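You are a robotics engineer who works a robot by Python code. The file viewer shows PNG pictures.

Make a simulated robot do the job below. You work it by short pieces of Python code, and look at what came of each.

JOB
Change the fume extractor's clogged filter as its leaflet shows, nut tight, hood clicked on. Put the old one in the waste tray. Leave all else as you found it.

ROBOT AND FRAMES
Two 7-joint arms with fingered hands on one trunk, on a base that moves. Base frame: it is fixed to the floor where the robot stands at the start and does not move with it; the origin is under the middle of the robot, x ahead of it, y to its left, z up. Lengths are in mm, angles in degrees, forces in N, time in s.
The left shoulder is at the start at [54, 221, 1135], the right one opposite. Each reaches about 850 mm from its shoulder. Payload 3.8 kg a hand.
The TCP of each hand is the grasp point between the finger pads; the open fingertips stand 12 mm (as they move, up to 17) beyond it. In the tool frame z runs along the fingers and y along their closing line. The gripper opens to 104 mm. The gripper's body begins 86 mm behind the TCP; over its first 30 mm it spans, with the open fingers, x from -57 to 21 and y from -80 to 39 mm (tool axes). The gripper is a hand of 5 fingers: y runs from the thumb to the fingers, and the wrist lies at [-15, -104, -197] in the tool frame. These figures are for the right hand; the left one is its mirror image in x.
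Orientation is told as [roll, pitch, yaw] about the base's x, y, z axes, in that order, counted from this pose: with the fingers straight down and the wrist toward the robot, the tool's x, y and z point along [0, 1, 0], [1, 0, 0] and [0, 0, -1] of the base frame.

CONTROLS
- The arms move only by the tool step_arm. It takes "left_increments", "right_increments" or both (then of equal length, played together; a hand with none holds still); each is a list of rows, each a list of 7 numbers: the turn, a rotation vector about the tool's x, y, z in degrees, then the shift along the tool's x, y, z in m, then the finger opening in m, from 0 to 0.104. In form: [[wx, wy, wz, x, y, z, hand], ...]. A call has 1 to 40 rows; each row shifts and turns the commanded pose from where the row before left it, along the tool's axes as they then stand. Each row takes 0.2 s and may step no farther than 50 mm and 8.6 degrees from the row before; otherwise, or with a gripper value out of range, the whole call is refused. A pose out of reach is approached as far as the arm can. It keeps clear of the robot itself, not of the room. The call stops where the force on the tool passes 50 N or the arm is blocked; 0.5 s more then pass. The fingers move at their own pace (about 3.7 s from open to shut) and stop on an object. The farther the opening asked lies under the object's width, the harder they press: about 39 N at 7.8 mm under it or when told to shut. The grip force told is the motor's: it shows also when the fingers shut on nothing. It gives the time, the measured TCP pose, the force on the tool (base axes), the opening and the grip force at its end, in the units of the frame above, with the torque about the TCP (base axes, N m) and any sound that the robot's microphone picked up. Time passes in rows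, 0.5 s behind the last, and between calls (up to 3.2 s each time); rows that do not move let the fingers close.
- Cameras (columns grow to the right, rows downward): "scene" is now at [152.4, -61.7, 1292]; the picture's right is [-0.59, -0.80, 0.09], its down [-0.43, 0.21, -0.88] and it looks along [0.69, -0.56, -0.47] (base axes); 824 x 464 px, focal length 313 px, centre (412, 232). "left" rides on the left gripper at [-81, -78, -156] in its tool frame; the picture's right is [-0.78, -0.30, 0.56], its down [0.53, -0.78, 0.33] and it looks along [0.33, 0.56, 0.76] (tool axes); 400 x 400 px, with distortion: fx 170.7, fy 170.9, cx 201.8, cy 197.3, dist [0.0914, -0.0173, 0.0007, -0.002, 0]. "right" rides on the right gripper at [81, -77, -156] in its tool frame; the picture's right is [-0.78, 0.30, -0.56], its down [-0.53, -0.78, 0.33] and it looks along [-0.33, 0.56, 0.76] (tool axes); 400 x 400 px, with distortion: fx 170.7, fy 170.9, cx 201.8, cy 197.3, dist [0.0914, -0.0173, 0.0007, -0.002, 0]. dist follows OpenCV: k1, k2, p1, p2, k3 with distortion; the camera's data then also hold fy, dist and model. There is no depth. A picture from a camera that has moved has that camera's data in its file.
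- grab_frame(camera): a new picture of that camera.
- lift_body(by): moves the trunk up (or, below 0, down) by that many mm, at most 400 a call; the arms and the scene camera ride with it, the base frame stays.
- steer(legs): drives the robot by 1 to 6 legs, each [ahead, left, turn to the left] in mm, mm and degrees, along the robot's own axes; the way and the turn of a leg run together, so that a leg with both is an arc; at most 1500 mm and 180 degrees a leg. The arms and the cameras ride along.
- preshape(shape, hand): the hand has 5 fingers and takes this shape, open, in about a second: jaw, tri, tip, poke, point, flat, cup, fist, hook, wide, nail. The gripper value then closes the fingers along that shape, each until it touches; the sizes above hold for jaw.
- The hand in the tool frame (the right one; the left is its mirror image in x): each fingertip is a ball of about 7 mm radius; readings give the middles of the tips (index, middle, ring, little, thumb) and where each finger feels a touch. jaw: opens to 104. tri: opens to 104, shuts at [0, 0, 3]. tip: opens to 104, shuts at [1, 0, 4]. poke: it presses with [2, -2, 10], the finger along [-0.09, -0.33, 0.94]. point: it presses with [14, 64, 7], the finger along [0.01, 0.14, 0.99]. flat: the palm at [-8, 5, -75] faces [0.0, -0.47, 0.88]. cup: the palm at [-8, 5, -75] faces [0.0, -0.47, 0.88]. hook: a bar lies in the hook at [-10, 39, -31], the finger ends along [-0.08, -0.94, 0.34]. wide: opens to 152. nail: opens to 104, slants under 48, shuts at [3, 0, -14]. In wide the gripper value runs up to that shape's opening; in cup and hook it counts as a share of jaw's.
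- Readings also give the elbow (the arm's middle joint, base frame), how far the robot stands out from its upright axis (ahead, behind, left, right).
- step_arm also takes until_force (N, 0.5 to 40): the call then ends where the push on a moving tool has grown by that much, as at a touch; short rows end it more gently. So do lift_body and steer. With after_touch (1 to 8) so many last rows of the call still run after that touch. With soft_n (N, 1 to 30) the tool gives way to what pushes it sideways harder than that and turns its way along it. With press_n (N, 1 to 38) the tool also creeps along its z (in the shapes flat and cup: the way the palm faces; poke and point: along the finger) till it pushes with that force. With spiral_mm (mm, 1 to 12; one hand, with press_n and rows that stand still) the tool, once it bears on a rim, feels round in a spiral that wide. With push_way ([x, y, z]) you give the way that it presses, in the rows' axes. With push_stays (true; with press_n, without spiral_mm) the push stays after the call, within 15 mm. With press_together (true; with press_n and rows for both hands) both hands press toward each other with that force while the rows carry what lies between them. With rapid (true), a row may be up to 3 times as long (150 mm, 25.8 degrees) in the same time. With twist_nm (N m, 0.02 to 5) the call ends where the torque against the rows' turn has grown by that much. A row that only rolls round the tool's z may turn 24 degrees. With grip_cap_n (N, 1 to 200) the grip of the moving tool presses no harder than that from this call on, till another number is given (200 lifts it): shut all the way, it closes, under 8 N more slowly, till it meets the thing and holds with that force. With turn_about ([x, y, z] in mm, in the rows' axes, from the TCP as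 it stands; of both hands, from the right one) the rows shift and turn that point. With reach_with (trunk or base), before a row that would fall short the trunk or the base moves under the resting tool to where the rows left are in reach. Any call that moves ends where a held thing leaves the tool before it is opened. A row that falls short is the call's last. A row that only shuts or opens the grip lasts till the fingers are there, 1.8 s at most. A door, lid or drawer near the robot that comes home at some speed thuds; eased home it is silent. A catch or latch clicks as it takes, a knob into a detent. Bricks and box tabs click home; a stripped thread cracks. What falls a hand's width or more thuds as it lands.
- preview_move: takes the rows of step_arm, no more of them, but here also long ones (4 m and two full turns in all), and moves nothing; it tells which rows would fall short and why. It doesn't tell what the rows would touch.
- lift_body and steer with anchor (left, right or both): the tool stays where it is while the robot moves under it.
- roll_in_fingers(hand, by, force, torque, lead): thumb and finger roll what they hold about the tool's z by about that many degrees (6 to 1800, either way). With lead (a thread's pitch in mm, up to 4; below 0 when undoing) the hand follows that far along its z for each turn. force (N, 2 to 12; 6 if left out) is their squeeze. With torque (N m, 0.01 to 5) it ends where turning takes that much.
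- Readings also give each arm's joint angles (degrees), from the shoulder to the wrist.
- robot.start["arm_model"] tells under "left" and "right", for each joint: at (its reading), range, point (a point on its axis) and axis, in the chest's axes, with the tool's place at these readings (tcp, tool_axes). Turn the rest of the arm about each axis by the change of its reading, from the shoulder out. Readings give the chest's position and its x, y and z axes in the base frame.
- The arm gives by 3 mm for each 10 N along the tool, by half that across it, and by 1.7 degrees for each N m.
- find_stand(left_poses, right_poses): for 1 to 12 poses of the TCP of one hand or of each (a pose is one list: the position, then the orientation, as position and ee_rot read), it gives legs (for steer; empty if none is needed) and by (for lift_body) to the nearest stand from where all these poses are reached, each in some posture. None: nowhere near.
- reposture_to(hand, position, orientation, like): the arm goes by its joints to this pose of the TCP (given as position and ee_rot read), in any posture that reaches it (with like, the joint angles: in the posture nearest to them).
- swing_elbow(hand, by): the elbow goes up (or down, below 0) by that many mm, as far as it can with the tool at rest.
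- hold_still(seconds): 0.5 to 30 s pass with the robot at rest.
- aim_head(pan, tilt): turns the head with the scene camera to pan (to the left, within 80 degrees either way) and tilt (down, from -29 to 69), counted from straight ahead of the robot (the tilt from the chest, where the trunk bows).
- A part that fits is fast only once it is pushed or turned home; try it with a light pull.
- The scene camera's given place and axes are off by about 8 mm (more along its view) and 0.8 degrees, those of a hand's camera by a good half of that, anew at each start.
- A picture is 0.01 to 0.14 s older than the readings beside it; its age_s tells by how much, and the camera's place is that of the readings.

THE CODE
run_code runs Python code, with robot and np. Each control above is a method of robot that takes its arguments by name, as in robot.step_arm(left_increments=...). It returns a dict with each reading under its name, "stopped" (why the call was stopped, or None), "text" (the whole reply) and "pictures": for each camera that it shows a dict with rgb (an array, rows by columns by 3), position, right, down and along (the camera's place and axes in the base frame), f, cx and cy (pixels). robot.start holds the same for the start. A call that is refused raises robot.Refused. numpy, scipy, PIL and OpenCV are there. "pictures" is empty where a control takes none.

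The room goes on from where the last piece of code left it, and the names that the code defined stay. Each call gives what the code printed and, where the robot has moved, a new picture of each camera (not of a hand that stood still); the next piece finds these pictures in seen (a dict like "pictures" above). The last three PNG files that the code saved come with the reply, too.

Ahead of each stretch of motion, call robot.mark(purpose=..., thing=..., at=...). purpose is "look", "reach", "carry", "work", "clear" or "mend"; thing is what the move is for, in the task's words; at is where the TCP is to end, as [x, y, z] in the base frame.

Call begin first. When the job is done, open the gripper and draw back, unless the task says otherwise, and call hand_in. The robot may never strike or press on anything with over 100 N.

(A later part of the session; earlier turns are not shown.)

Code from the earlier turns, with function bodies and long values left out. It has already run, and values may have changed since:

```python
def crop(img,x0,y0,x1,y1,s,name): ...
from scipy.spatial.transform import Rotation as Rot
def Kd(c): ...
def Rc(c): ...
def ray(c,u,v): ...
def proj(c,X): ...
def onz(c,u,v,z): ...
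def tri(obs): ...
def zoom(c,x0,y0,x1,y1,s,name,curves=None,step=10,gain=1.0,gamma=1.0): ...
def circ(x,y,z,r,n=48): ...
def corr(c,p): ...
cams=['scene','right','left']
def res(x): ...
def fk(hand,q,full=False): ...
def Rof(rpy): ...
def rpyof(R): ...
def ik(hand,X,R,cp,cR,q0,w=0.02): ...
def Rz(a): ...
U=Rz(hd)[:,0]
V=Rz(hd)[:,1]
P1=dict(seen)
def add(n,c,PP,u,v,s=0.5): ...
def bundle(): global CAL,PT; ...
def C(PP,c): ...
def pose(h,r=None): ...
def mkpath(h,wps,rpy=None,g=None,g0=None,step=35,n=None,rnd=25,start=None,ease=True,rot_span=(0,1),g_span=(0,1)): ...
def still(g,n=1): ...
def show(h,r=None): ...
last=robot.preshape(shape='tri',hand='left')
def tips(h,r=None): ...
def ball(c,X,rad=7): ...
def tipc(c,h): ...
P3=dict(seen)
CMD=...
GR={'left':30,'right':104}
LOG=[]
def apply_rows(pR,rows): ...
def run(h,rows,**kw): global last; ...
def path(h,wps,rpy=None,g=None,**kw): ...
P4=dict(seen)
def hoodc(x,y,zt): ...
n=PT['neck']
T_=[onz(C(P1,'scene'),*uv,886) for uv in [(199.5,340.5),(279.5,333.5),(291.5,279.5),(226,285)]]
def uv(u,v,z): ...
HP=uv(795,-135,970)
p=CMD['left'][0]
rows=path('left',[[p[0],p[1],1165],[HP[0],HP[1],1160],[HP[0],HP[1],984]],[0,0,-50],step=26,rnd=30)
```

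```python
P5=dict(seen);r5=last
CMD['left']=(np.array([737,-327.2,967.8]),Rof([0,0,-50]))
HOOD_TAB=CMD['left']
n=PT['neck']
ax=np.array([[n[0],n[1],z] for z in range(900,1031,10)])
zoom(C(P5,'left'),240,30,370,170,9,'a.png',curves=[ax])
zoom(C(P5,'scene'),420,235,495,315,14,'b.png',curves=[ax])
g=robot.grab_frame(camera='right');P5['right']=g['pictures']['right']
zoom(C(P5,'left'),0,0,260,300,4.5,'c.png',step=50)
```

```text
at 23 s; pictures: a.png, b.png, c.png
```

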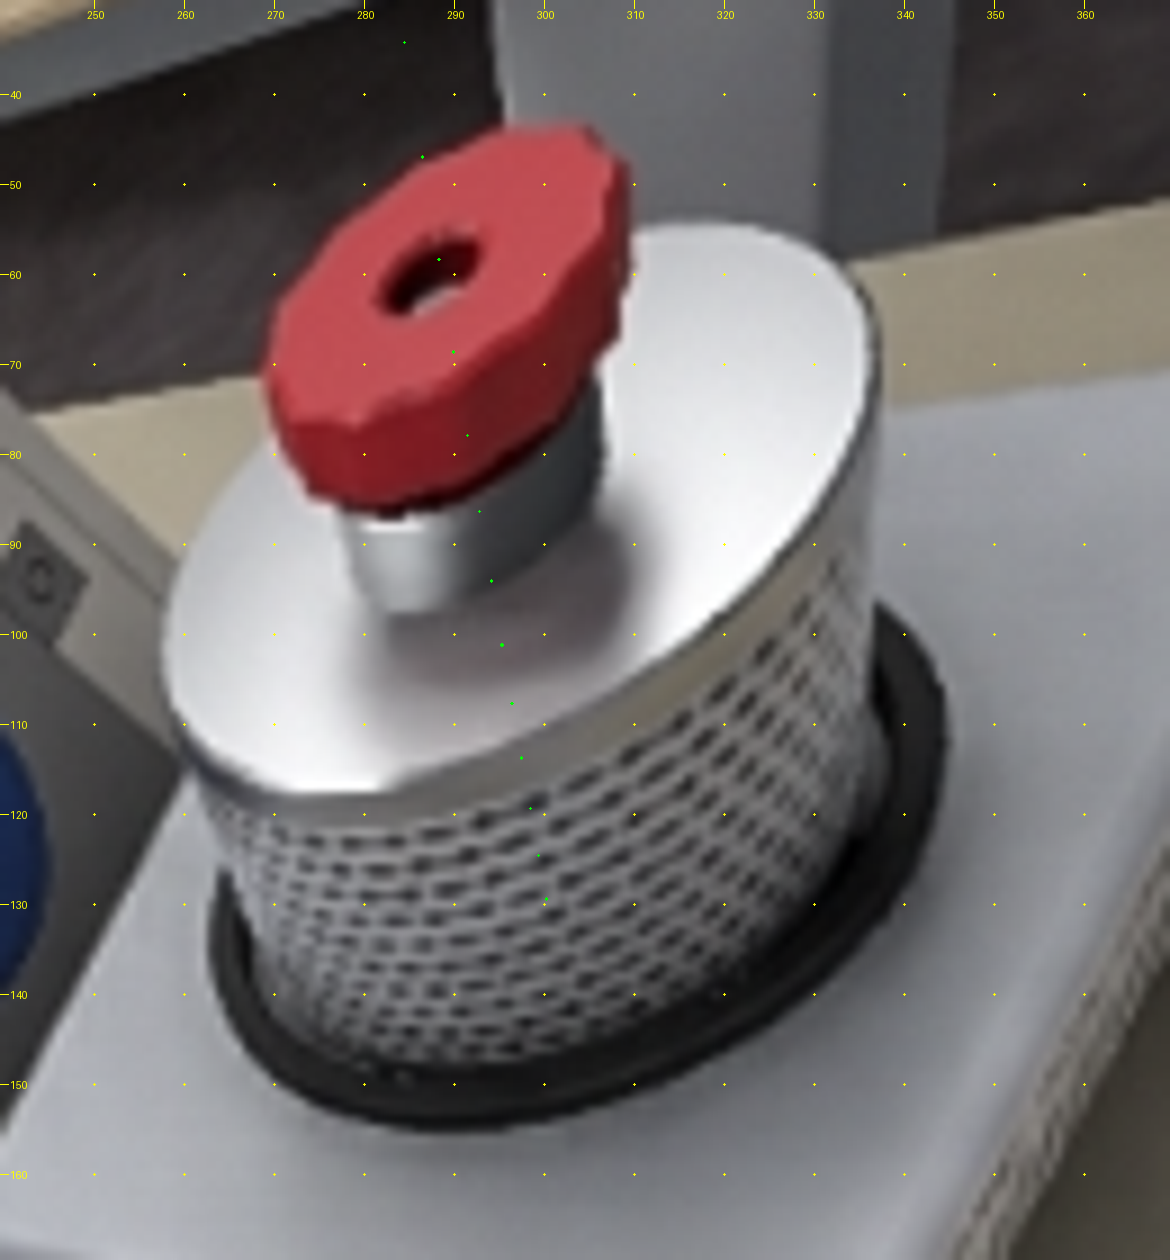

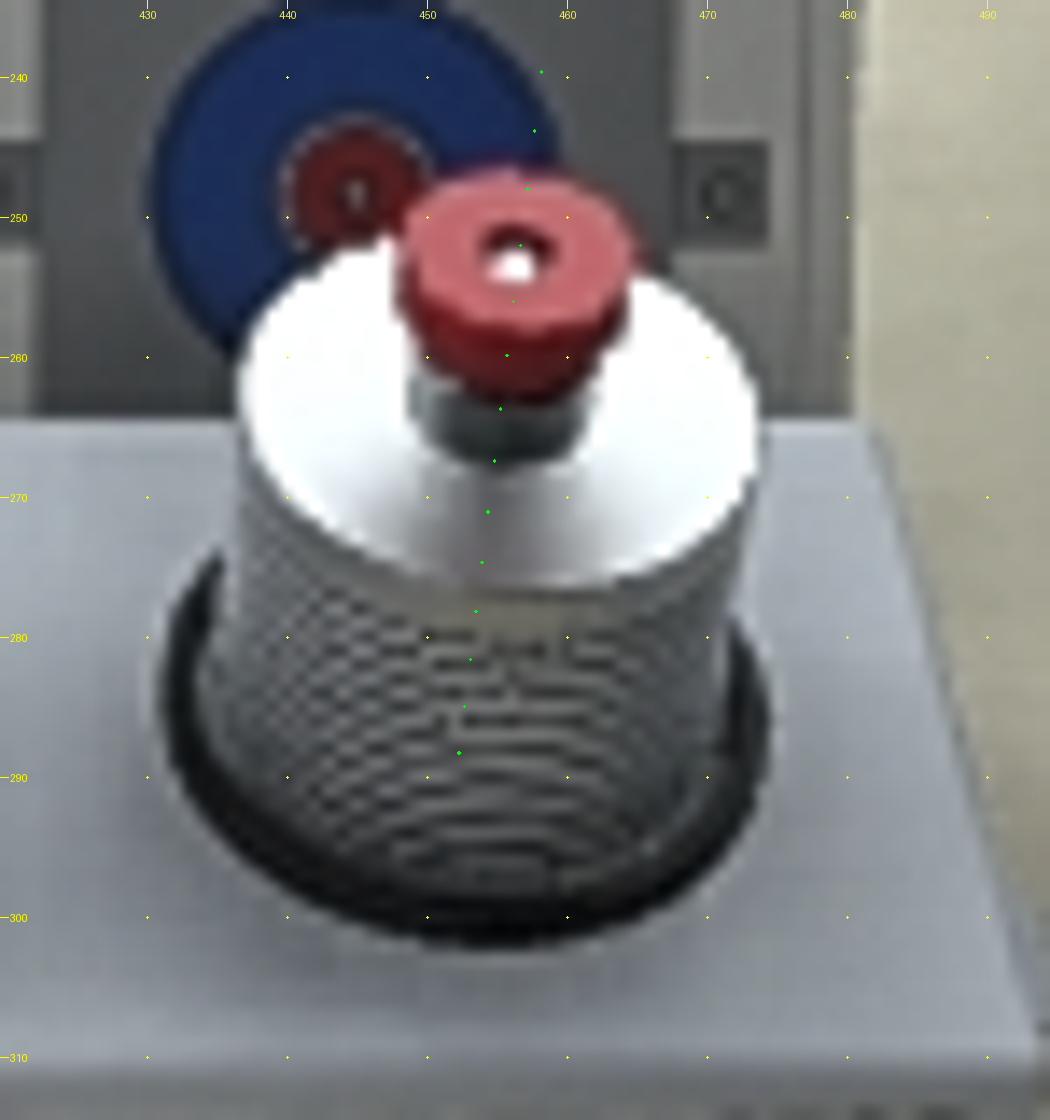

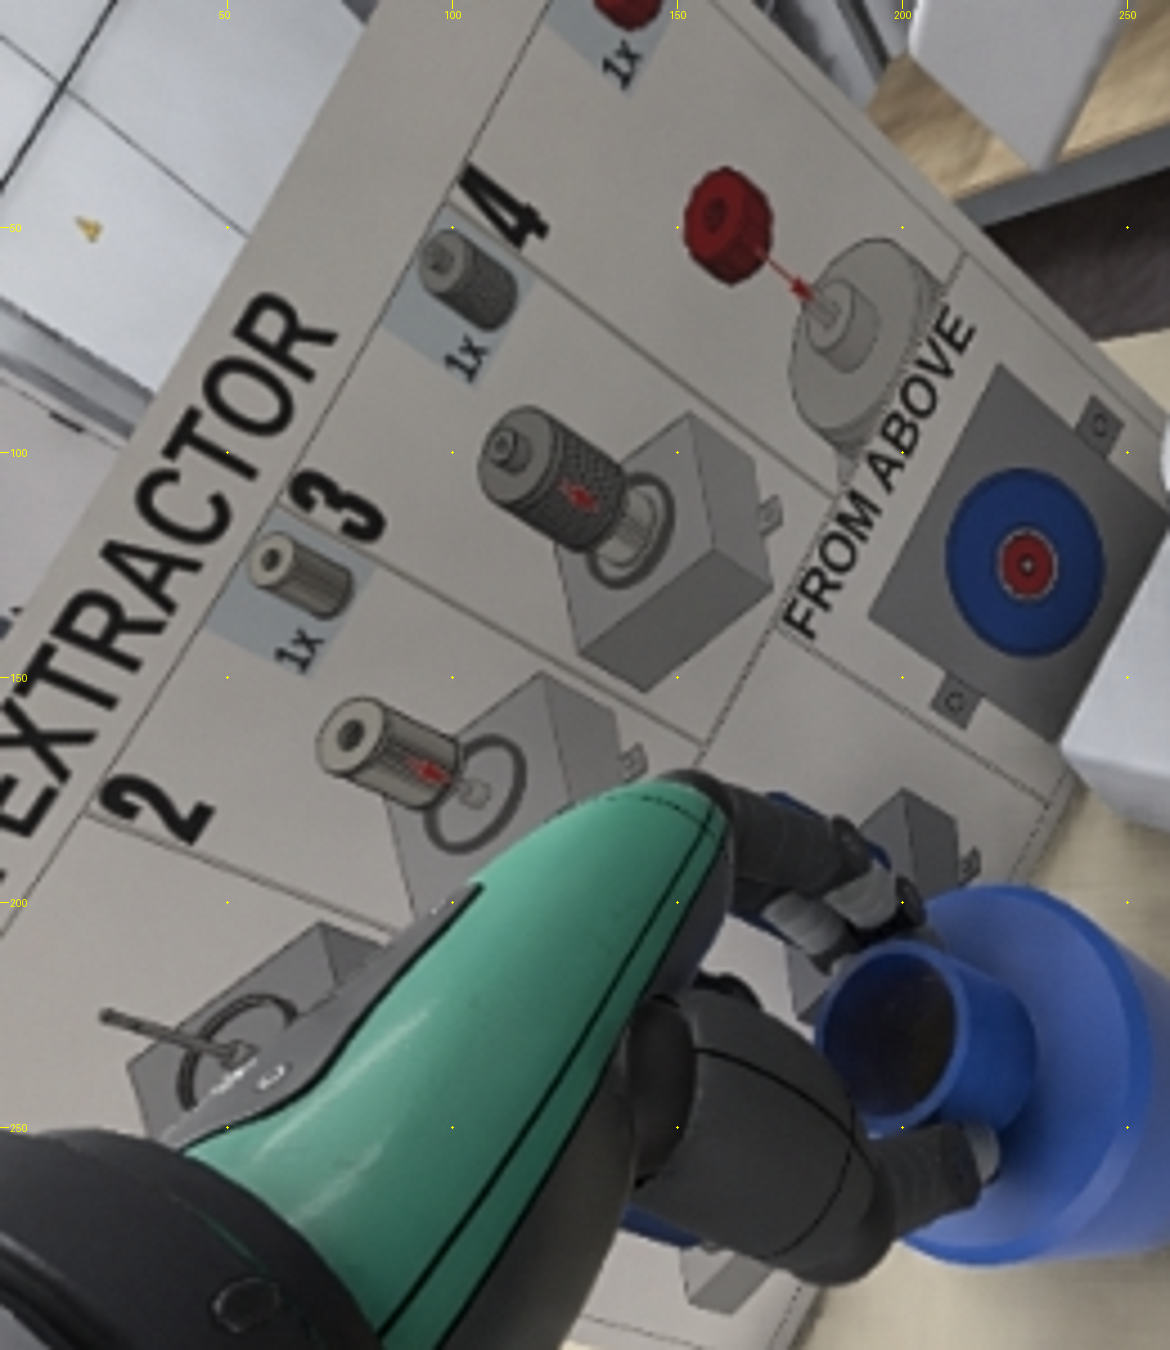

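```python
add('nut','left',P5,287.4,59.8,.5);add('nut','scene',P5,456.4,252.3,.3)
add('dot','scene',P5,444.9,248.2,.3);add('dot','left',P5,227.9,125.3,.3);add('tabR','scene',P5,471.1,248.4);add('tabR','left',P5,244,94.1)
add('sqTL','left',P5,192.2,135.6);add('sqTR','left',P5,221.7,80.2)
add('neck','left',P3,195.9,228.4,.4);add('screwR','left',P3,274,206.4);add('tabR','left',P3,207.7,191.2)
bundle()
n=PT['nut']
cv_=[circ(n[0],n[1],n[2],15.5),circ(n[0],n[1],n[2]-12,15.5),circ(n[0],n[1],n[2]-26,12),circ(n[0],n[1],n[2]-26,35),circ(n[0],n[1],n[2]-86,43)]
zoom(C(P5,'left'),240,30,370,170,9,'a.png',curves=cv_)
zoom(C(P5,'scene'),420,235,495,315,14,'b.png',curves=cv_)
```

```text
[[0.69, 0.7, 0.29, -6.95, -0.27, 2.65], [0.21, -0.17, -0.17, -0.91, 3.84, -0.8], [-0.02, 0.35, -0.41, -2.16, -2.6, -0.39]] [0.65, 0.05, 0.01] 23.55717020993068
[[0.16, 0.19, 0.14, 2.01, 2.18, 2.03], [0.21, 0.17, 0.15, 1.81, 1.84, 2.14], [0.15, 0.17, 0.13, 1.59, 1.35, 1.91]]
boxBLt [ 753.2 -438.9  907.3] [7.4 3.9 6.1]
boxFLb [ 631.2 -408.1  851.5] [5.  3.2 5.9]
boxFLt [ 632.6 -409.9  907.3] [4.9 3.1 5.2]
boxFRt [ 597.2 -550.   906.6] [5.5 5.3 6.3]
dot [ 788.9 -520.   907.6] [1.3 1.5 2.7]
filter [ 630.7 -220.5  908.3] [1.3 1.4 2.7]
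labBL [673.5 -45.3 857.2] [2.1 1.9 3.2]
labBR [ 662.3 -125.1  857.1] [2.  1.6 3.2]
labTL [674.7 -45.8 882. ] [2.1 1.9 3.1]
labTR [ 662.7 -125.4  881.5] [1.9 1.6 3.1]
leafBL [ 843.1 -188.2  850.2] [2.4 1.8 3.2]
leafTR [ 882.9 -632.4 1110.7] [4.4 2.5 3.2]
neck [ 674.2 -495.3 1042.1] [1.2 1.2 2.5]
nut [ 675.9 -495.9  998.2] [1.2 1.5 2.5]
screw [ 696.7 -410.4  854.1] [1.7 1.4 3.1]
screwR [ 653.5 -580.3  853.5] [1.3 1.4 3.3]
sqTL [ 823.6 -474.8  948.7] [1.5 1.5 2.7]
sqTR [ 797.6 -577.5  947. ] [1.4 1.6 2.7]
tabBL [1079.  -34.  849.] [5.4 2.7 4.4]
tabBR [ 903.5 -728.5  846.8] [8.  5.4 8.7]
tabFL [617.6  82.8 849.7] [2.1 2.3 3.4]
tabR [ 773.2 -579.7  907.7] [1.3 1.5 2.7]
at 23 s; pictures: a.png, b.png
```

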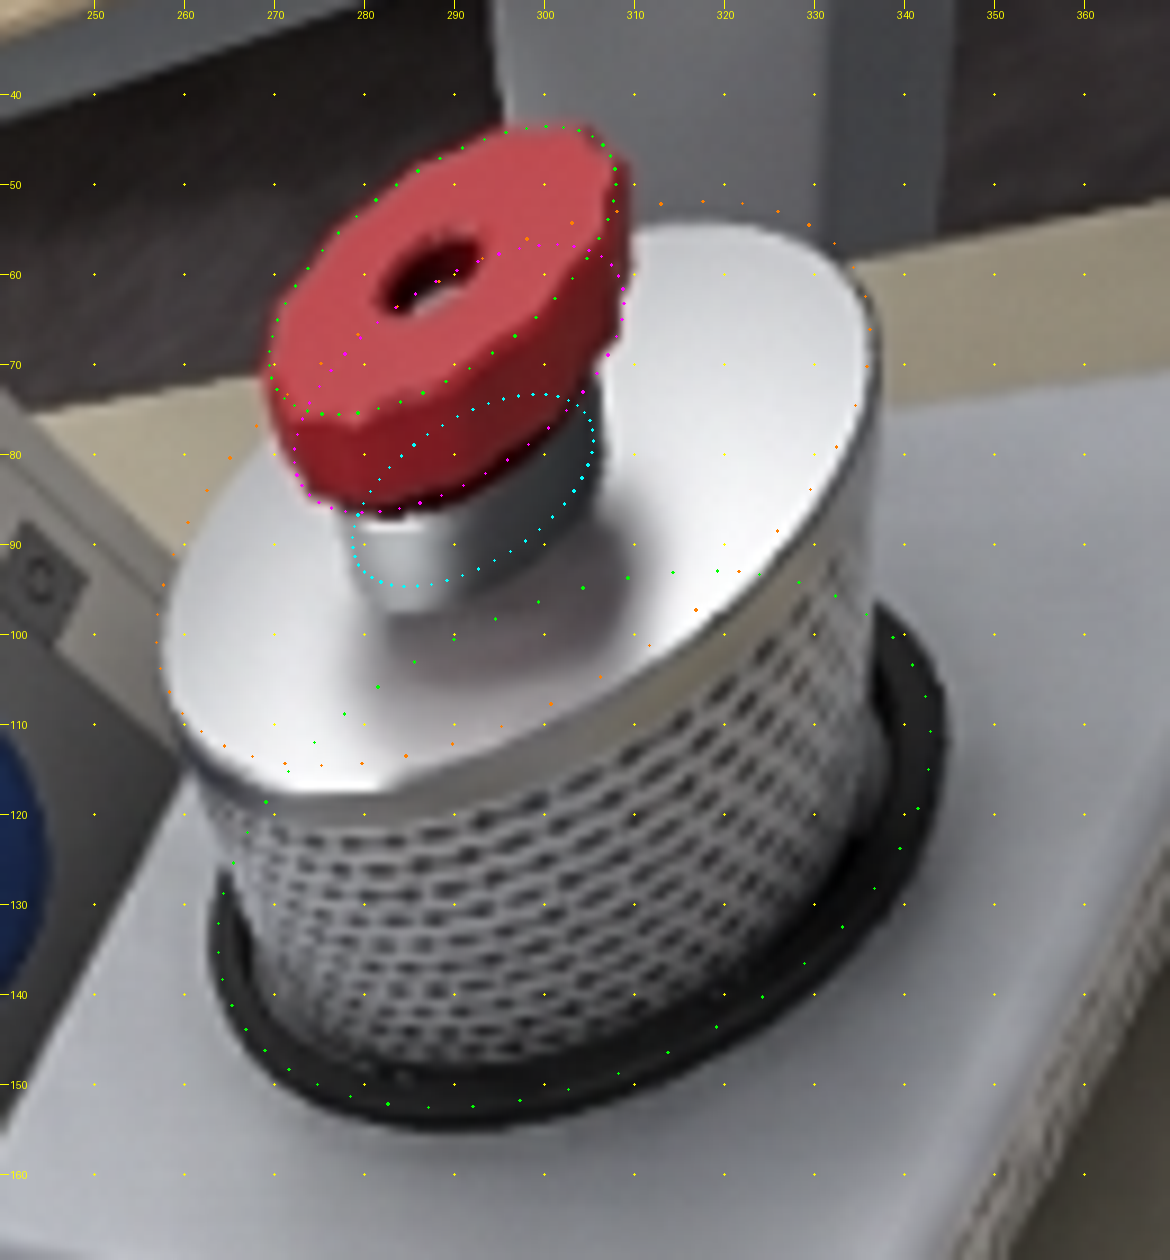

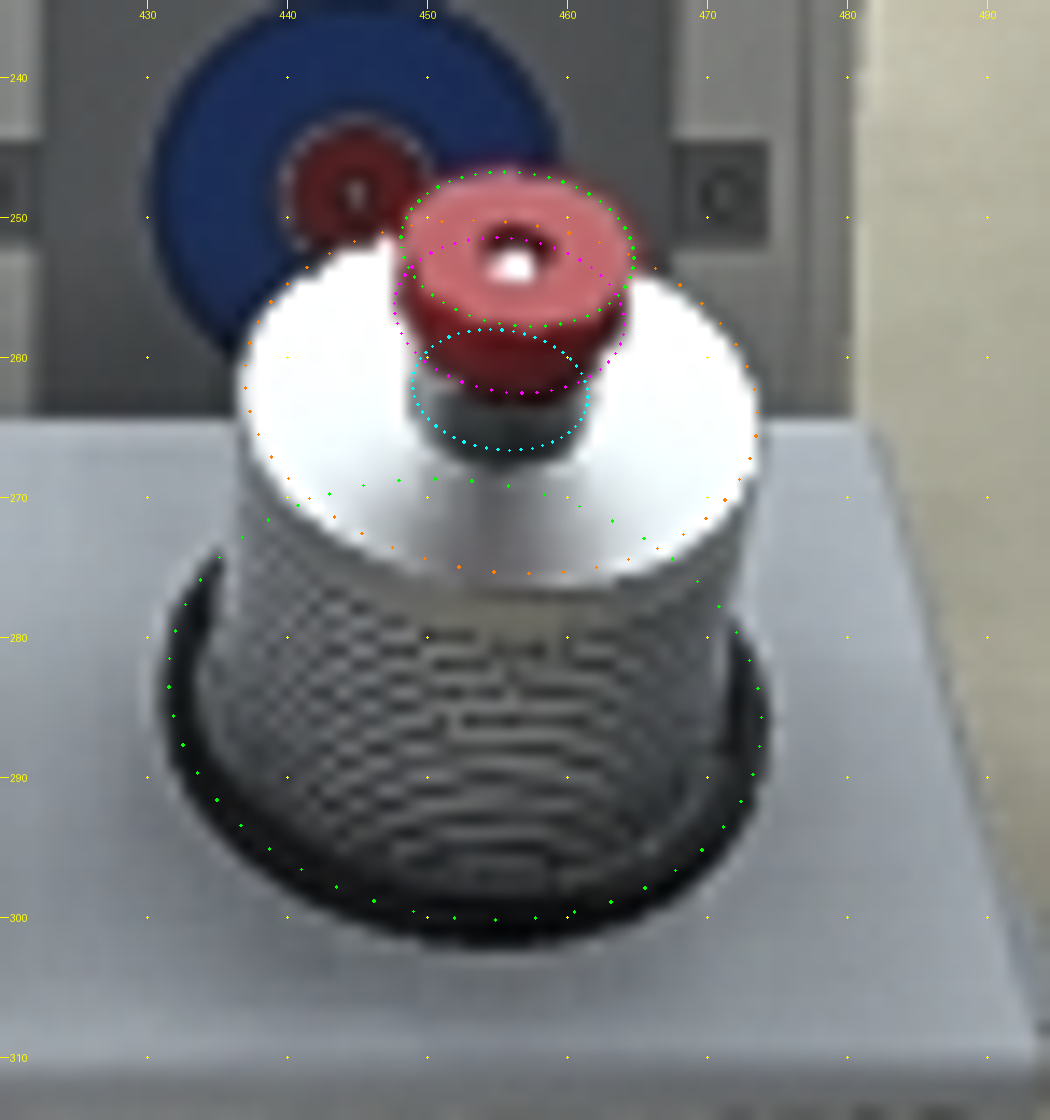

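```python
def run2(rl,rr,**kw):
    global last
    n=max(len(rl),len(rr))
    rl=rl+still(rl[-1][6]*1000,n-len(rl));rr=rr+still(rr[-1][6]*1000,n-len(rr))
    last=robot.step_arm(left_increments=rl,right_increments=rr,**kw)
    for h,rows in (('left',rl),('right',rr)):
        show(h)
        CMD[h]=pose(h) if last['stopped'] else apply_rows(CMD[h],rows)
        GR[h]=rows[-1][6]*1000
        LOG.append((h,last['t'],CMD[h][0].copy(),pose(h)[0],last['stopped']))
        print('  cmd',CMD[h][0],rpyof(CMD[h][1]),'meas-cmd',pose(h)[0]-CMD[h][0])
AX=np.array([675.3,-495.7])
robot.mark(purpose='clear',thing='hood',at=uv(785,-105,1015).tolist())
run('left',still(64,1))
robot.mark(purpose='reach',thing='nut',at=[*AX,996])
last=robot.preshape(shape='tip',hand='right');show('right')
p=CMD['left'][0]
rl=path('left',[[p[0],p[1],1012],uv(785,-105,1018)],step=18,rnd=12)
rr=path('right',[[520,-570,1100],[*AX,1062],[*AX,1028]],[0,0,5],g=52,step=35,rnd=50)
pv=robot.preview_move(left_increments=rl+still(64,len(rr)-len(rl)),right_increments=rr)['text'];print(pv)
if 'every row is in reach' in pv and last['left_grip_width']>58: run2(rl,rr)
```

```text
t 24.4 stopped: None
  position=[737.6, -326.1, 967.1]; ee_rot=[0.2, -0.1, -50.3]; wrist_force=[-0.5, -0.1, -0.4]; mean force=[0.14, 0.09, -0.2]; wrist_torque=[-0.02, 0.0, 0.01]; grip_width=64.4; grasp_force=0.1; shape=tri; fingertips=[[-9.4, 38.5, 3.8], [8.9, 39.3, 3.4], [25.0, -8.2, -57.0], [37.6, -7.5, -63.0], [-0.9, -39.9, 2.8]]; joint angles=[62.1, 37.2, -62.0, 88.9, 60.0, -60.3, 9.1]; left joints allow a turn about the tool's z of=[80.0, -140.0]
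  cmd [ 737.  -327.2  967.8] [  0.   0. -50.] meas-cmd [ 0.6  1.1 -0.7]
t 25.3 stopped: None
  position=[428.7, -809.7, 1147.9]; ee_rot=[0.0, 0.0, -14.2]; wrist_force=[0.2, 1.1, 0.7]; wrist_torque=[0.0, -0.01, 0.02]; grip_width=98.9; grasp_force=0.1; shape=tip; fingertips=[[0.2, 58.2, 2.9], [-9.1, -3.2, -43.3], [-25.6, -6.5, -51.9], [-35.8, -8.7, -54.3], [0.6, -59.1, 1.7]]; joint angles=[11.4, 53.8, 34.1, 118.0, 61.9, -104.4, 5.1]
every row is in reach
left fingertips at the last pose, as now bent (base frame): [[753.0, -331.0, 1014.0], [766.0, -320.0, 1014.0], [749.0, -274.0, 1073.0], [758.0, -265.0, 1080.0], [709.0, -265.0, 1015.0]]
right fingertips at the last pose, as now bent (base frame): [[733.0, -490.0, 1026.0], [672.0, -504.0, 1072.0], [670.0, -520.0, 1081.0], [669.0, -531.0, 1084.0], [616.0, -500.0, 1027.0]]
t 28.9 stopped: None
  position=[734.7, -294.8, 1017.8]; ee_rot=[0.2, -0.2, -50.3]; wrist_force=[-0.2, -0.1, 0.6]; wrist_torque=[0.0, -0.01, 0.0]; grip_width=64.4; grasp_force=0.1; shape=tri; fingertips=[[-9.4, 38.5, 3.8], [8.9, 39.3, 3.4], [25.4, -6.8, -54.5], [36.9, -7.8, -62.5], [-0.9, -39.9, 2.8]]; joint angles=[64.3, 42.7, -58.2, 94.3, 64.9, -65.6, 7.9]; left joints allow a turn about the tool's z of=[90.0, -160.0]; right joints allow a turn about the tool's z of=[60.0, -110.0]
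  cmd [ 734.7 -295.6 1018. ] [  0.   0. -50.] meas-cmd [-0.   0.8 -0.2]
t 28.9 stopped: None
  position=[675.4, -493.8, 1028.4]; ee_rot=[-0.3, -0.1, 4.9]; wrist_force=[0.4, 0.0, 1.0]; wrist_torque=[-0.01, 0.03, 0.03]; grip_width=53.2; grasp_force=0.1; shape=tip; fingertips=[[0.3, 33.4, 4.3], [-9.5, -3.2, -47.2], [-25.0, -7.1, -54.4], [-36.7, -8.3, -61.8], [-0.3, -33.7, 2.9]]; joint angles=[52.1, 27.3, -42.2, 99.4, 37.7, -83.7, 25.6]; left joints allow a turn about the tool's z of=[90.0, -160.0]; right joints allow a turn about the tool's z of=[60.0, -110.0]
  cmd [ 675.3 -495.7 1028. ] [0. 0. 5.] meas-cmd [0.1 1.9 0.4]
at 29 s; pictures: scene, right, left
```

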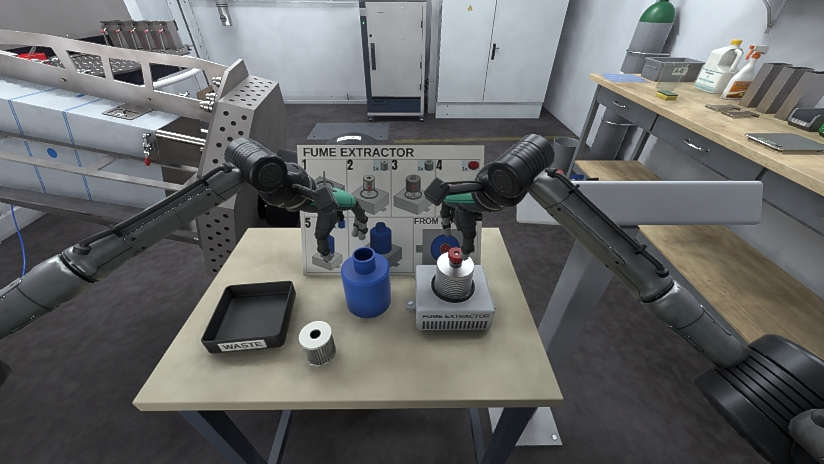

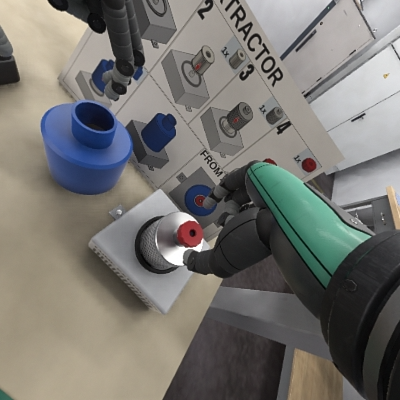

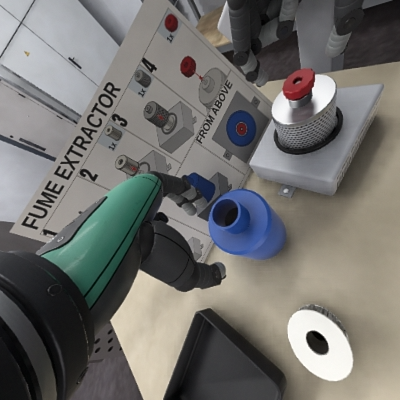

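```python
P6=dict(seen);r6=last
def tipc(c,h,idx=(0,4)): return np.vstack([ball(c,X) for X in tips(h)[list(idx)]])
n=PT['nut']
cv_=[circ(n[0],n[1],n[2],15.5),circ(n[0],n[1],n[2]-29,35.5),np.array([PT[k] for k in PT])]
zoom(C(P6,'right'),100,170,240,320,8,'a.png',curves=cv_+[tipc(C(P6,'right'),'right')])
zoom(C(P6,'left'),205,20,370,245,6,'b.png',curves=cv_+[tipc(C(P6,'left'),'right')])
zoom(C(P6,'left'),275,290,370,390,10,'c.png',curves=[circ(*PT['filter'],28),circ(*PT['filter'],9.5)])
```

```text
at 29 s; pictures: a.png, b.png, c.png
```

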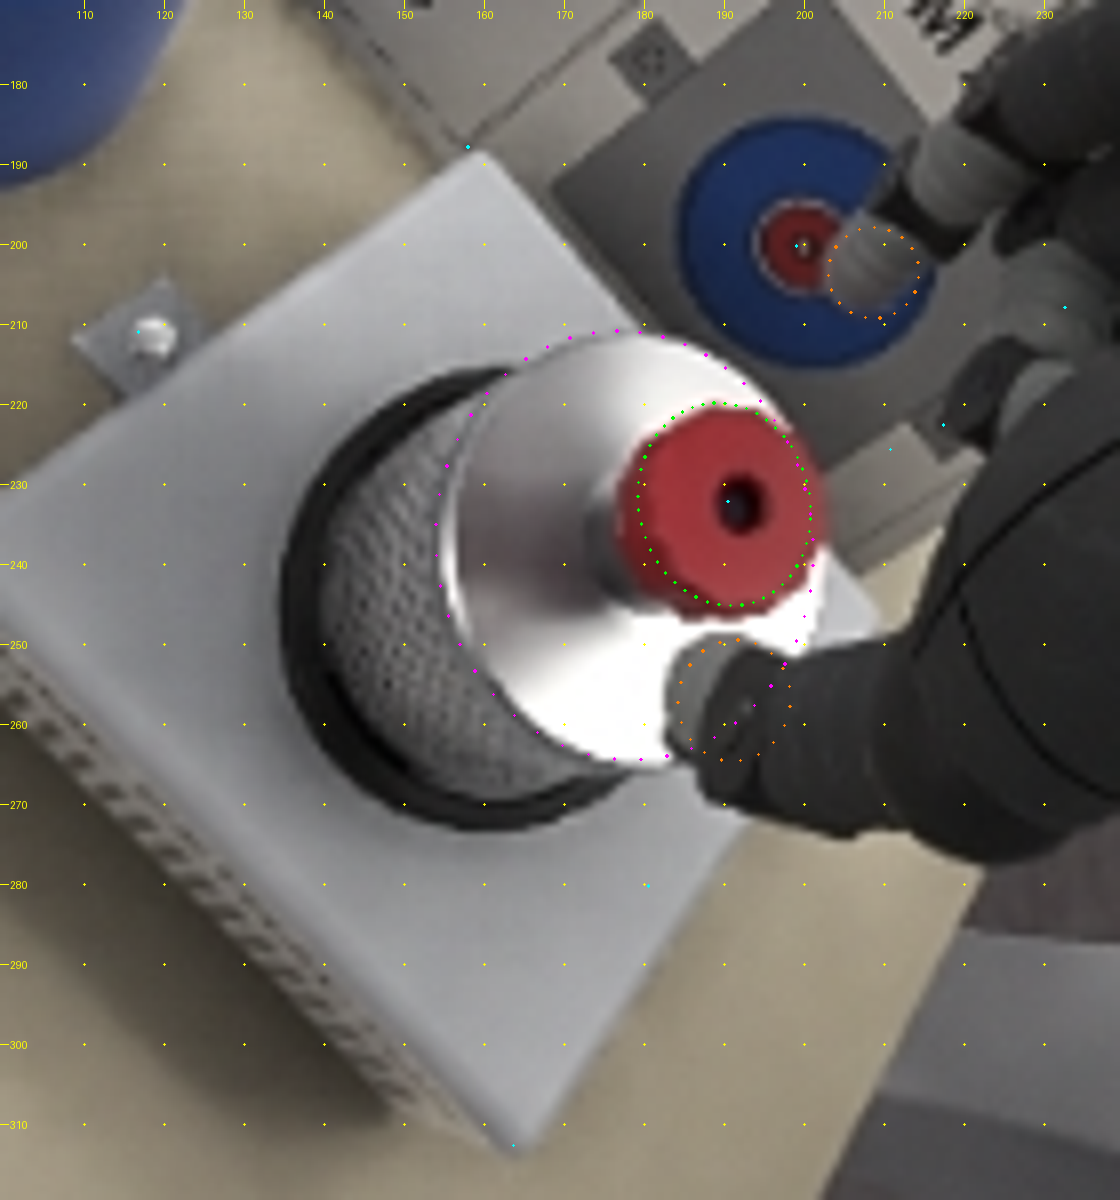

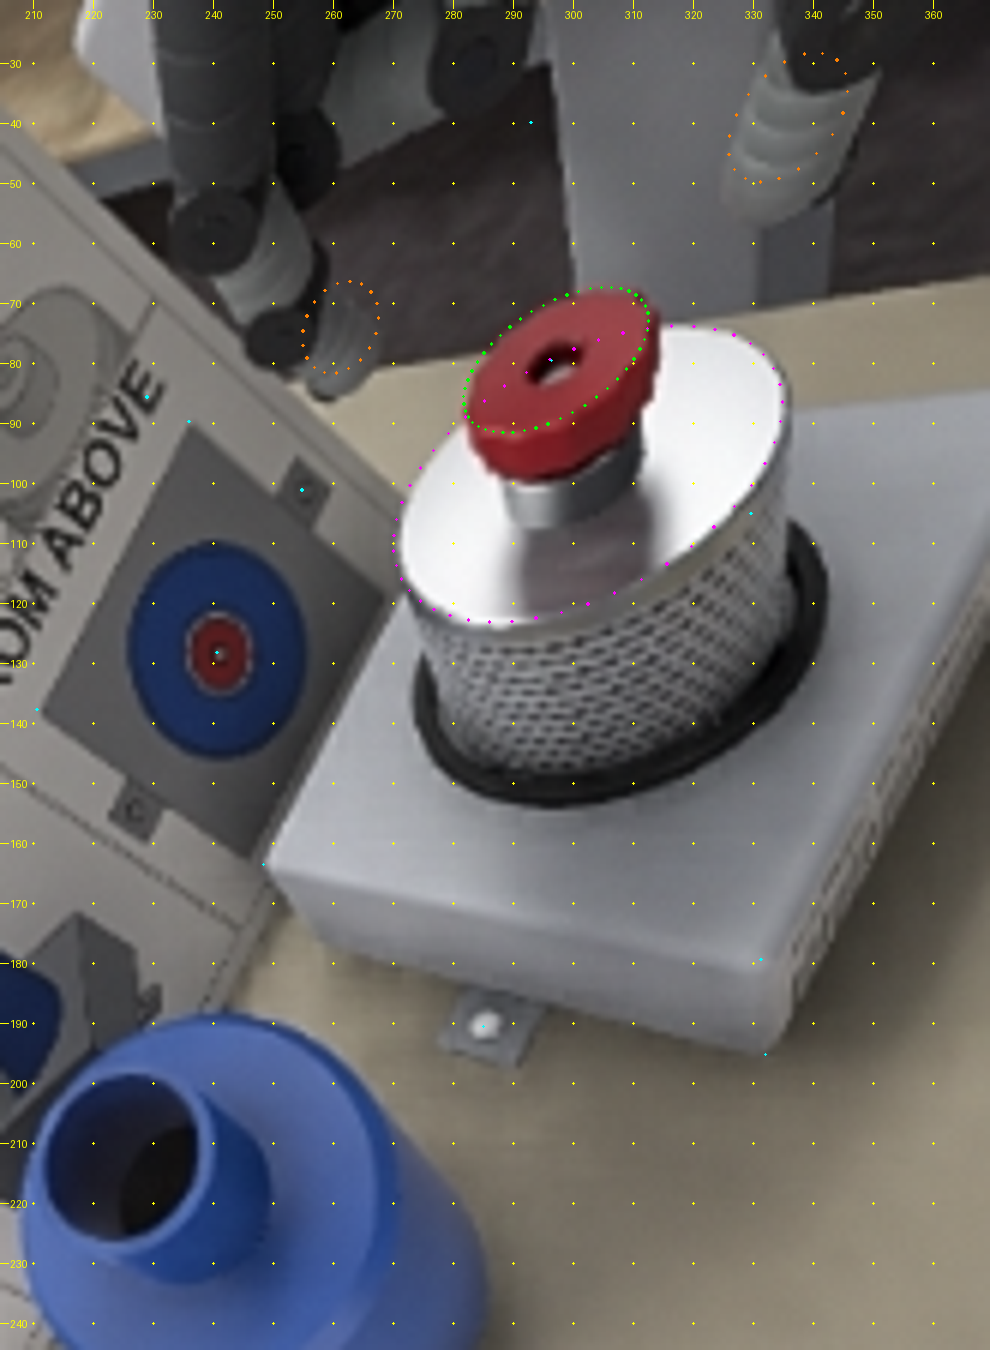

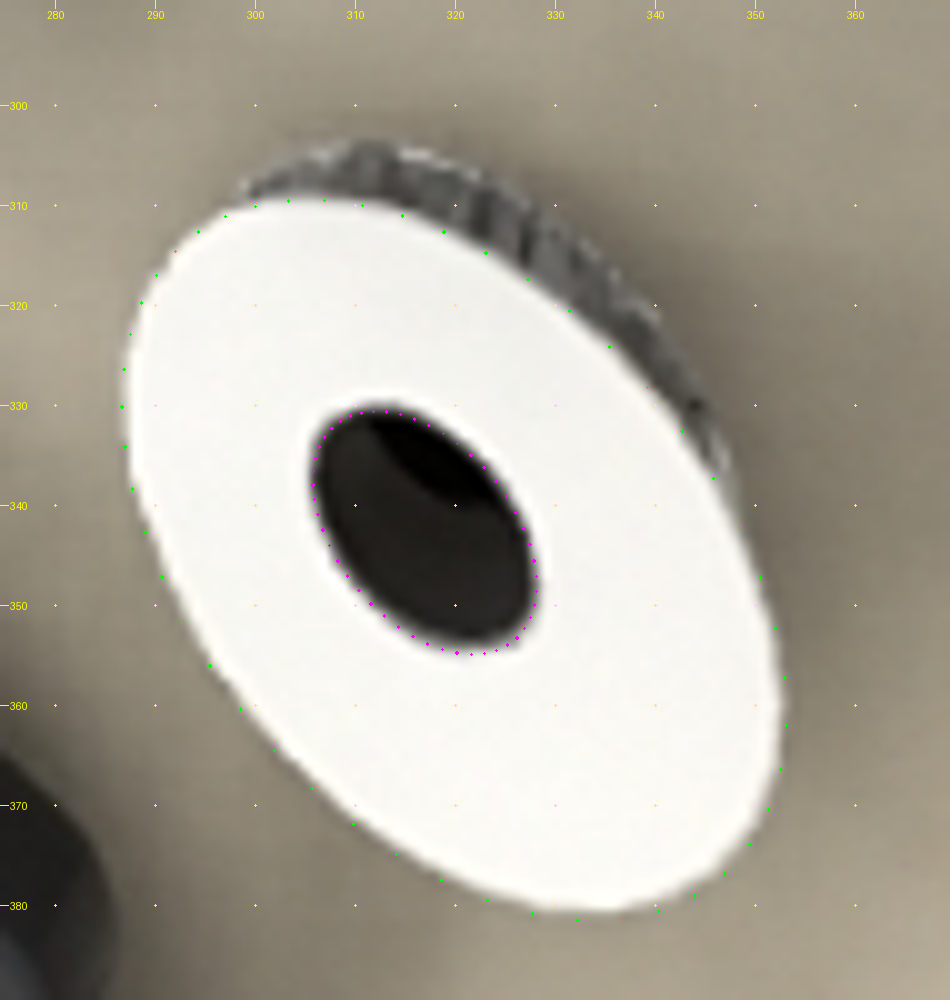

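```python
run('right',path('right',[[*AX,996]],g=42,step=14))
P7={c:robot.grab_frame(camera=c)['pictures'][c] for c in cams};r7=last
robot.mark(purpose='work',thing='nut',at=[*AX,998])
last=robot.roll_in_fingers(hand='right',by=-540,force=10,lead=-1.5);print(last['text'])
P8={c:robot.grab_frame(camera=c)['pictures'][c] for c in cams};r8=last
n=PT['nut']
cv_=[circ(n[0],n[1],n[2],15.5),circ(n[0],n[1],n[2]-29,35.5)]
zoom(C(P7,'left'),255,45,350,135,11,'a.png',curves=cv_)
zoom(C(P8,'left'),255,45,350,135,11,'b.png',curves=cv_)
zoom(C(P8,'right'),150,180,250,280,10,'c.png',curves=cv_)
```

```text
t 30.3 stopped: None
  position=[674.9, -494.2, 996.2]; ee_rot=[-0.2, -0.1, 4.9]; wrist_force=[0.4, -0.6, 0.3]; wrist_torque=[-0.02, 0.03, 0.0]; grip_width=42.9; grasp_force=0.1; shape=tip; fingertips=[[-0.1, 27.6, 3.6], [-9.5, -3.2, -47.2], [-25.0, -7.1, -54.4], [-36.7, -8.3, -61.8], [0.4, -29.2, 2.6]]; joint angles=[49.0, 27.7, -43.2, 98.7, 35.8, -79.9, 25.5]; right joints allow a turn about the tool's z of=[70.0, -110.0]
  cmd [ 675.3 -495.7  996. ] [0. 0. 5.] meas-cmd [-0.4  1.5  0.2]
t: 88.2
left_position: [735.0, -294.7, 1017.3]
left_ee_rot: [0.2, -0.1, -50.3]
left_wrist_force: [-0.1, -0.2, 0.0]
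left_mean force: [0.03, 0.08, 0.0]
left_wrist_torque: [-0.03, 0.03, -0.01]
left_grip_width: 64.4
left_grasp_force: 0.0
left_shape: tri
left_fingertips: [[-9.4, 38.5, 3.8], [8.9, 39.3, 3.4], [25.4, -6.8, -54.5], [36.9, -7.8, -62.5], [-0.9, -39.9, 2.8]]
left_joint angles: [64.3, 42.7, -58.2, 94.2, 64.9, -65.6, 7.9]
left_elbow: [486.0, 53.6, 1154.0]
right_position: [675.4, -497.6, 999.2]
right_ee_rot: [0.4, -0.7, 65.8]
right_wrist_force: [-0.4, -0.2, 0.3]
right_mean force: [-0.31, 0.0, -0.58]
right_wrist_torque: [-0.02, 0.03, 0.0]
right_grip_width: 34.5
right_grasp_force: 0.0
right_shape: tip
right_fingertips: [[0.2, 24.4, 4.4], [-9.3, -4.4, -48.9], [-25.1, -7.1, -58.6], [-36.9, -8.7, -65.0], [0.4, -25.7, 3.9]]
right_joint angles: [57.4, 23.6, -39.0, 73.4, 76.4, -84.3, -48.9]
right_elbow: [329.9, -654.1, 1112.4]
trunk travel left (down, up): [-324.0, 133.0]
robot x, y, heading: [158.8, -279.4, -14.0]
stands out: [631.0, 364.0, 480.0, 399.0]
chest position: [141.8, -275.0, 1253.3]
chest axes: [[0.9684, -0.2446, -0.0481], [0.2449, 0.9696, 0.0], [0.0467, -0.0118, 0.9988]]
head pan, tilt: [-0.1, 36.0]
fingers rolled: -540.0
strokes: 7
at 88 s; pictures: scene, right, a.png, b.png, c.png
```

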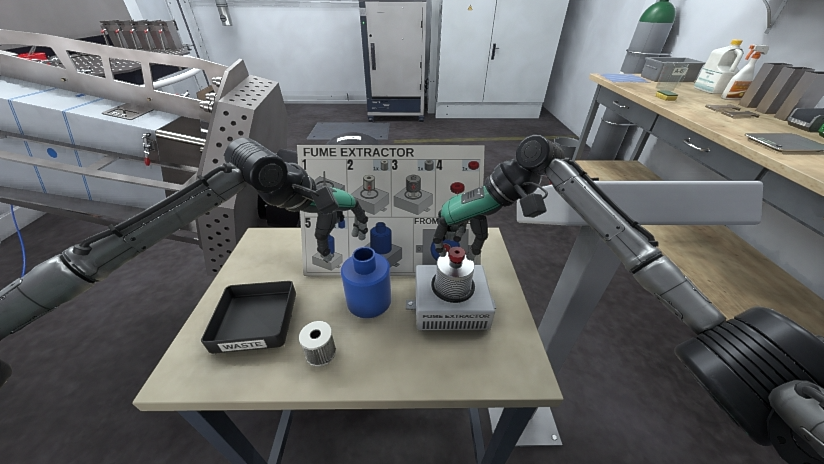

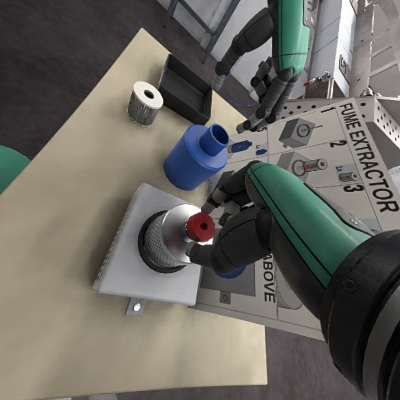

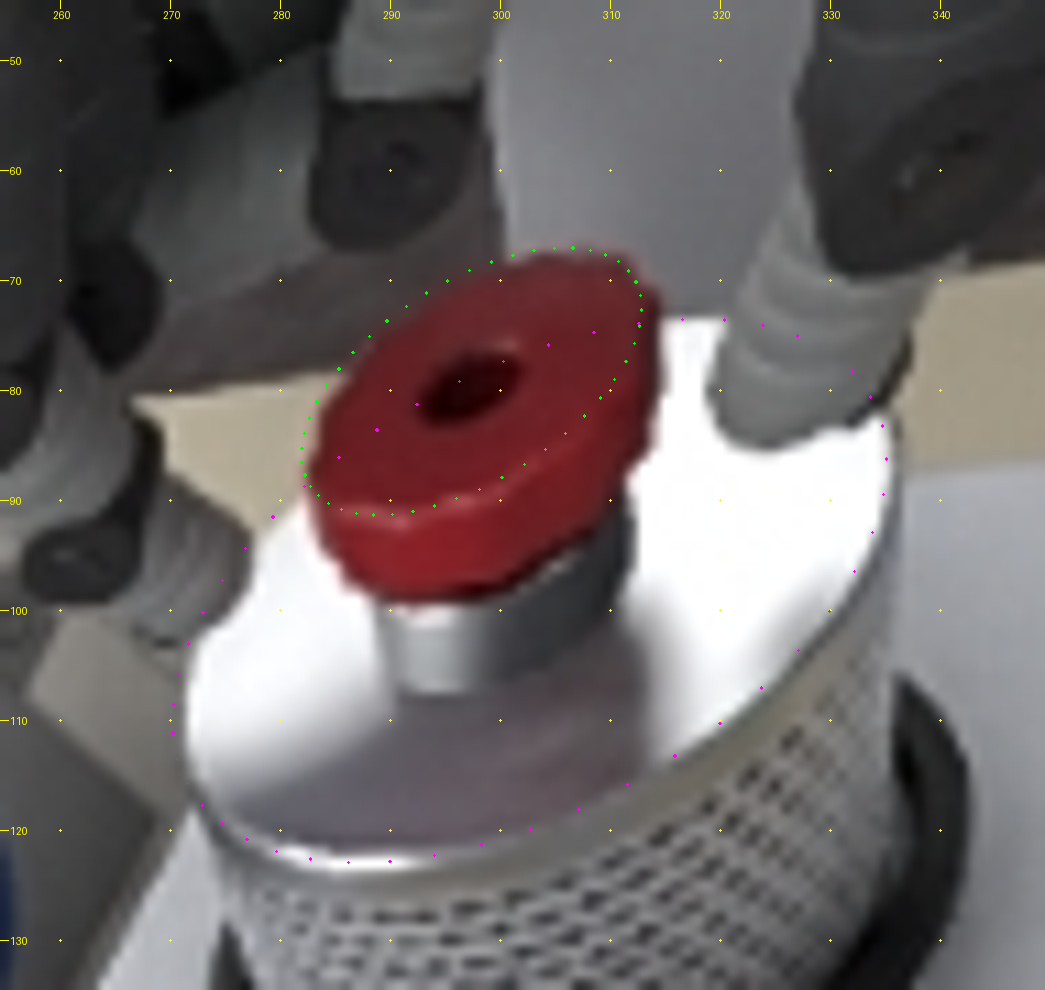

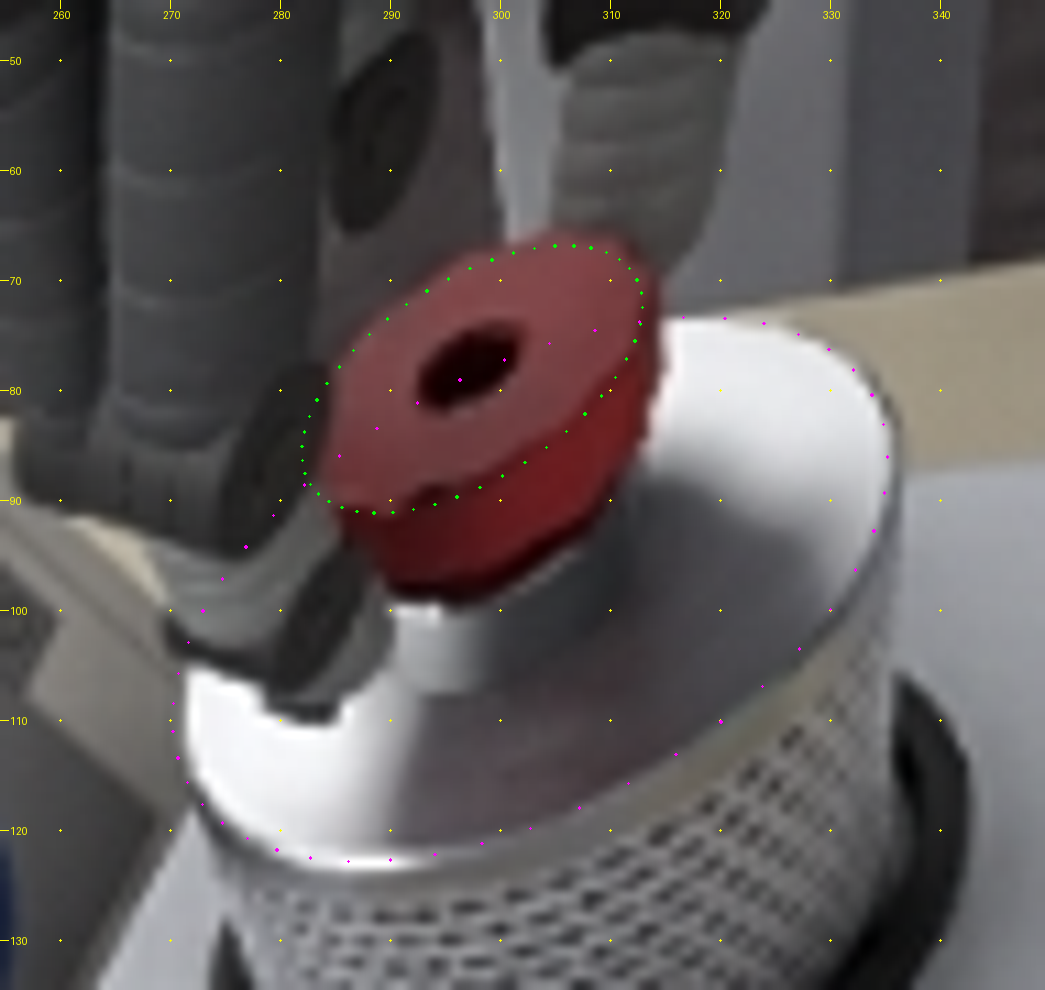

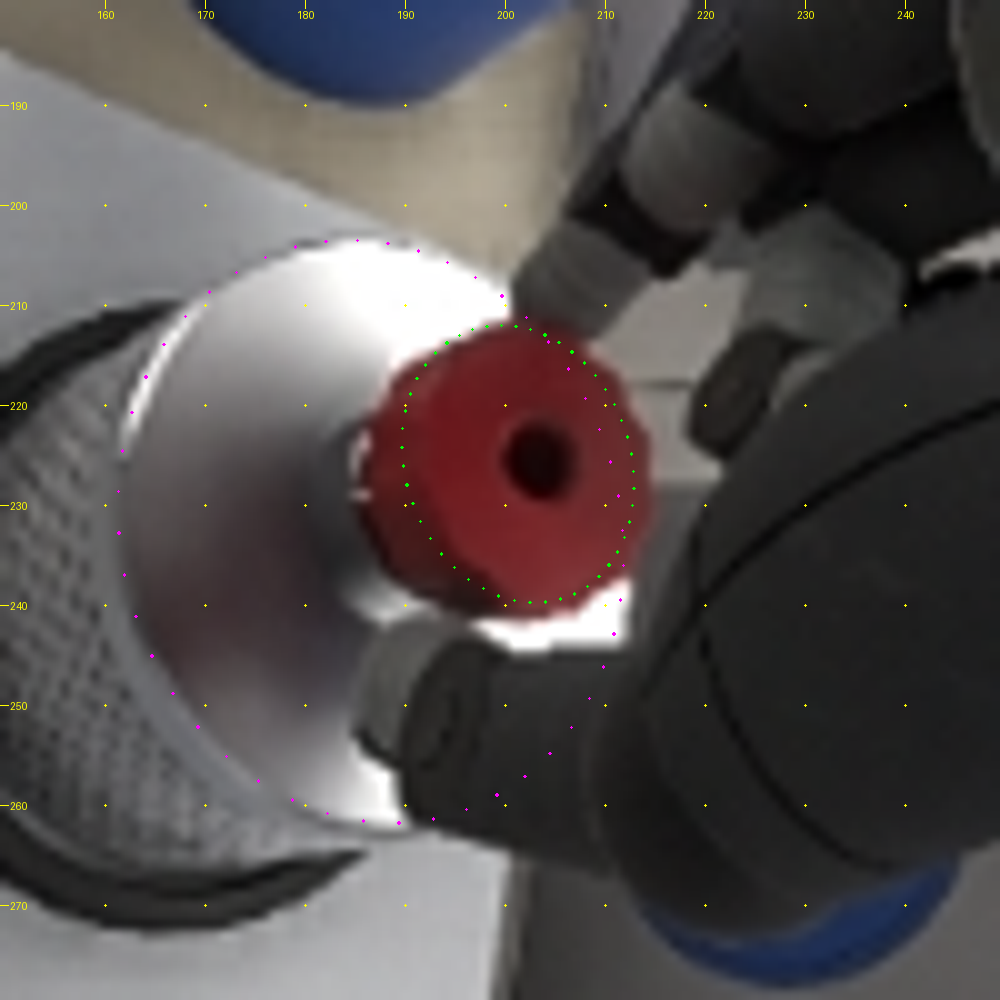

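```python
robot.mark(purpose='work',thing='nut',at=[*AX,1006])
last=robot.roll_in_fingers(hand='right',by=-1800,force=8,lead=-1.4);show('right')
def grab(): return {c:robot.grab_frame(camera=c)['pictures'][c] for c in cams}
P9=grab();r9=last
cv_=[circ(n[0],n[1],n[2]+9,15.5),circ(n[0],n[1],n[2]-29,35.5)]
zoom(C(P9,'left'),255,35,350,135,11,'a.png',curves=cv_)
zoom(C(P9,'right'),150,180,250,280,10,'b.png',curves=cv_)
zoom(C(P9,'scene'),420,220,495,300,13,'c.png',curves=cv_)
```

```text
t 152.0 stopped: it has come off its thread and is still held
  position=[674.2, -499.3, 1005.6]; ee_rot=[0.8, -1.7, 95.6]; wrist_force=[-0.6, 0.0, 0.0]; wrist_torque=[-0.01, -0.05, -0.01]; grip_width=25.3; grasp_force=7.4; shape=tip; fingertips=[[0.4, 20.1, 4.0], [-8.2, -2.5, -58.8], [-24.8, -3.8, -64.4], [-36.8, -5.7, -69.2], [-0.2, -20.3, 3.1]]; touch=[[-1.9, 15.2, 3.4], None, None, None, [0.3, -16.4, 3.7]]; joint angles=[68.4, 13.8, -40.7, 48.9, 82.6, -100.4, -82.5]; fingers rolled=-570.0; strokes=7
at 152 s; pictures: scene, right, a.png, b.png, c.png
```

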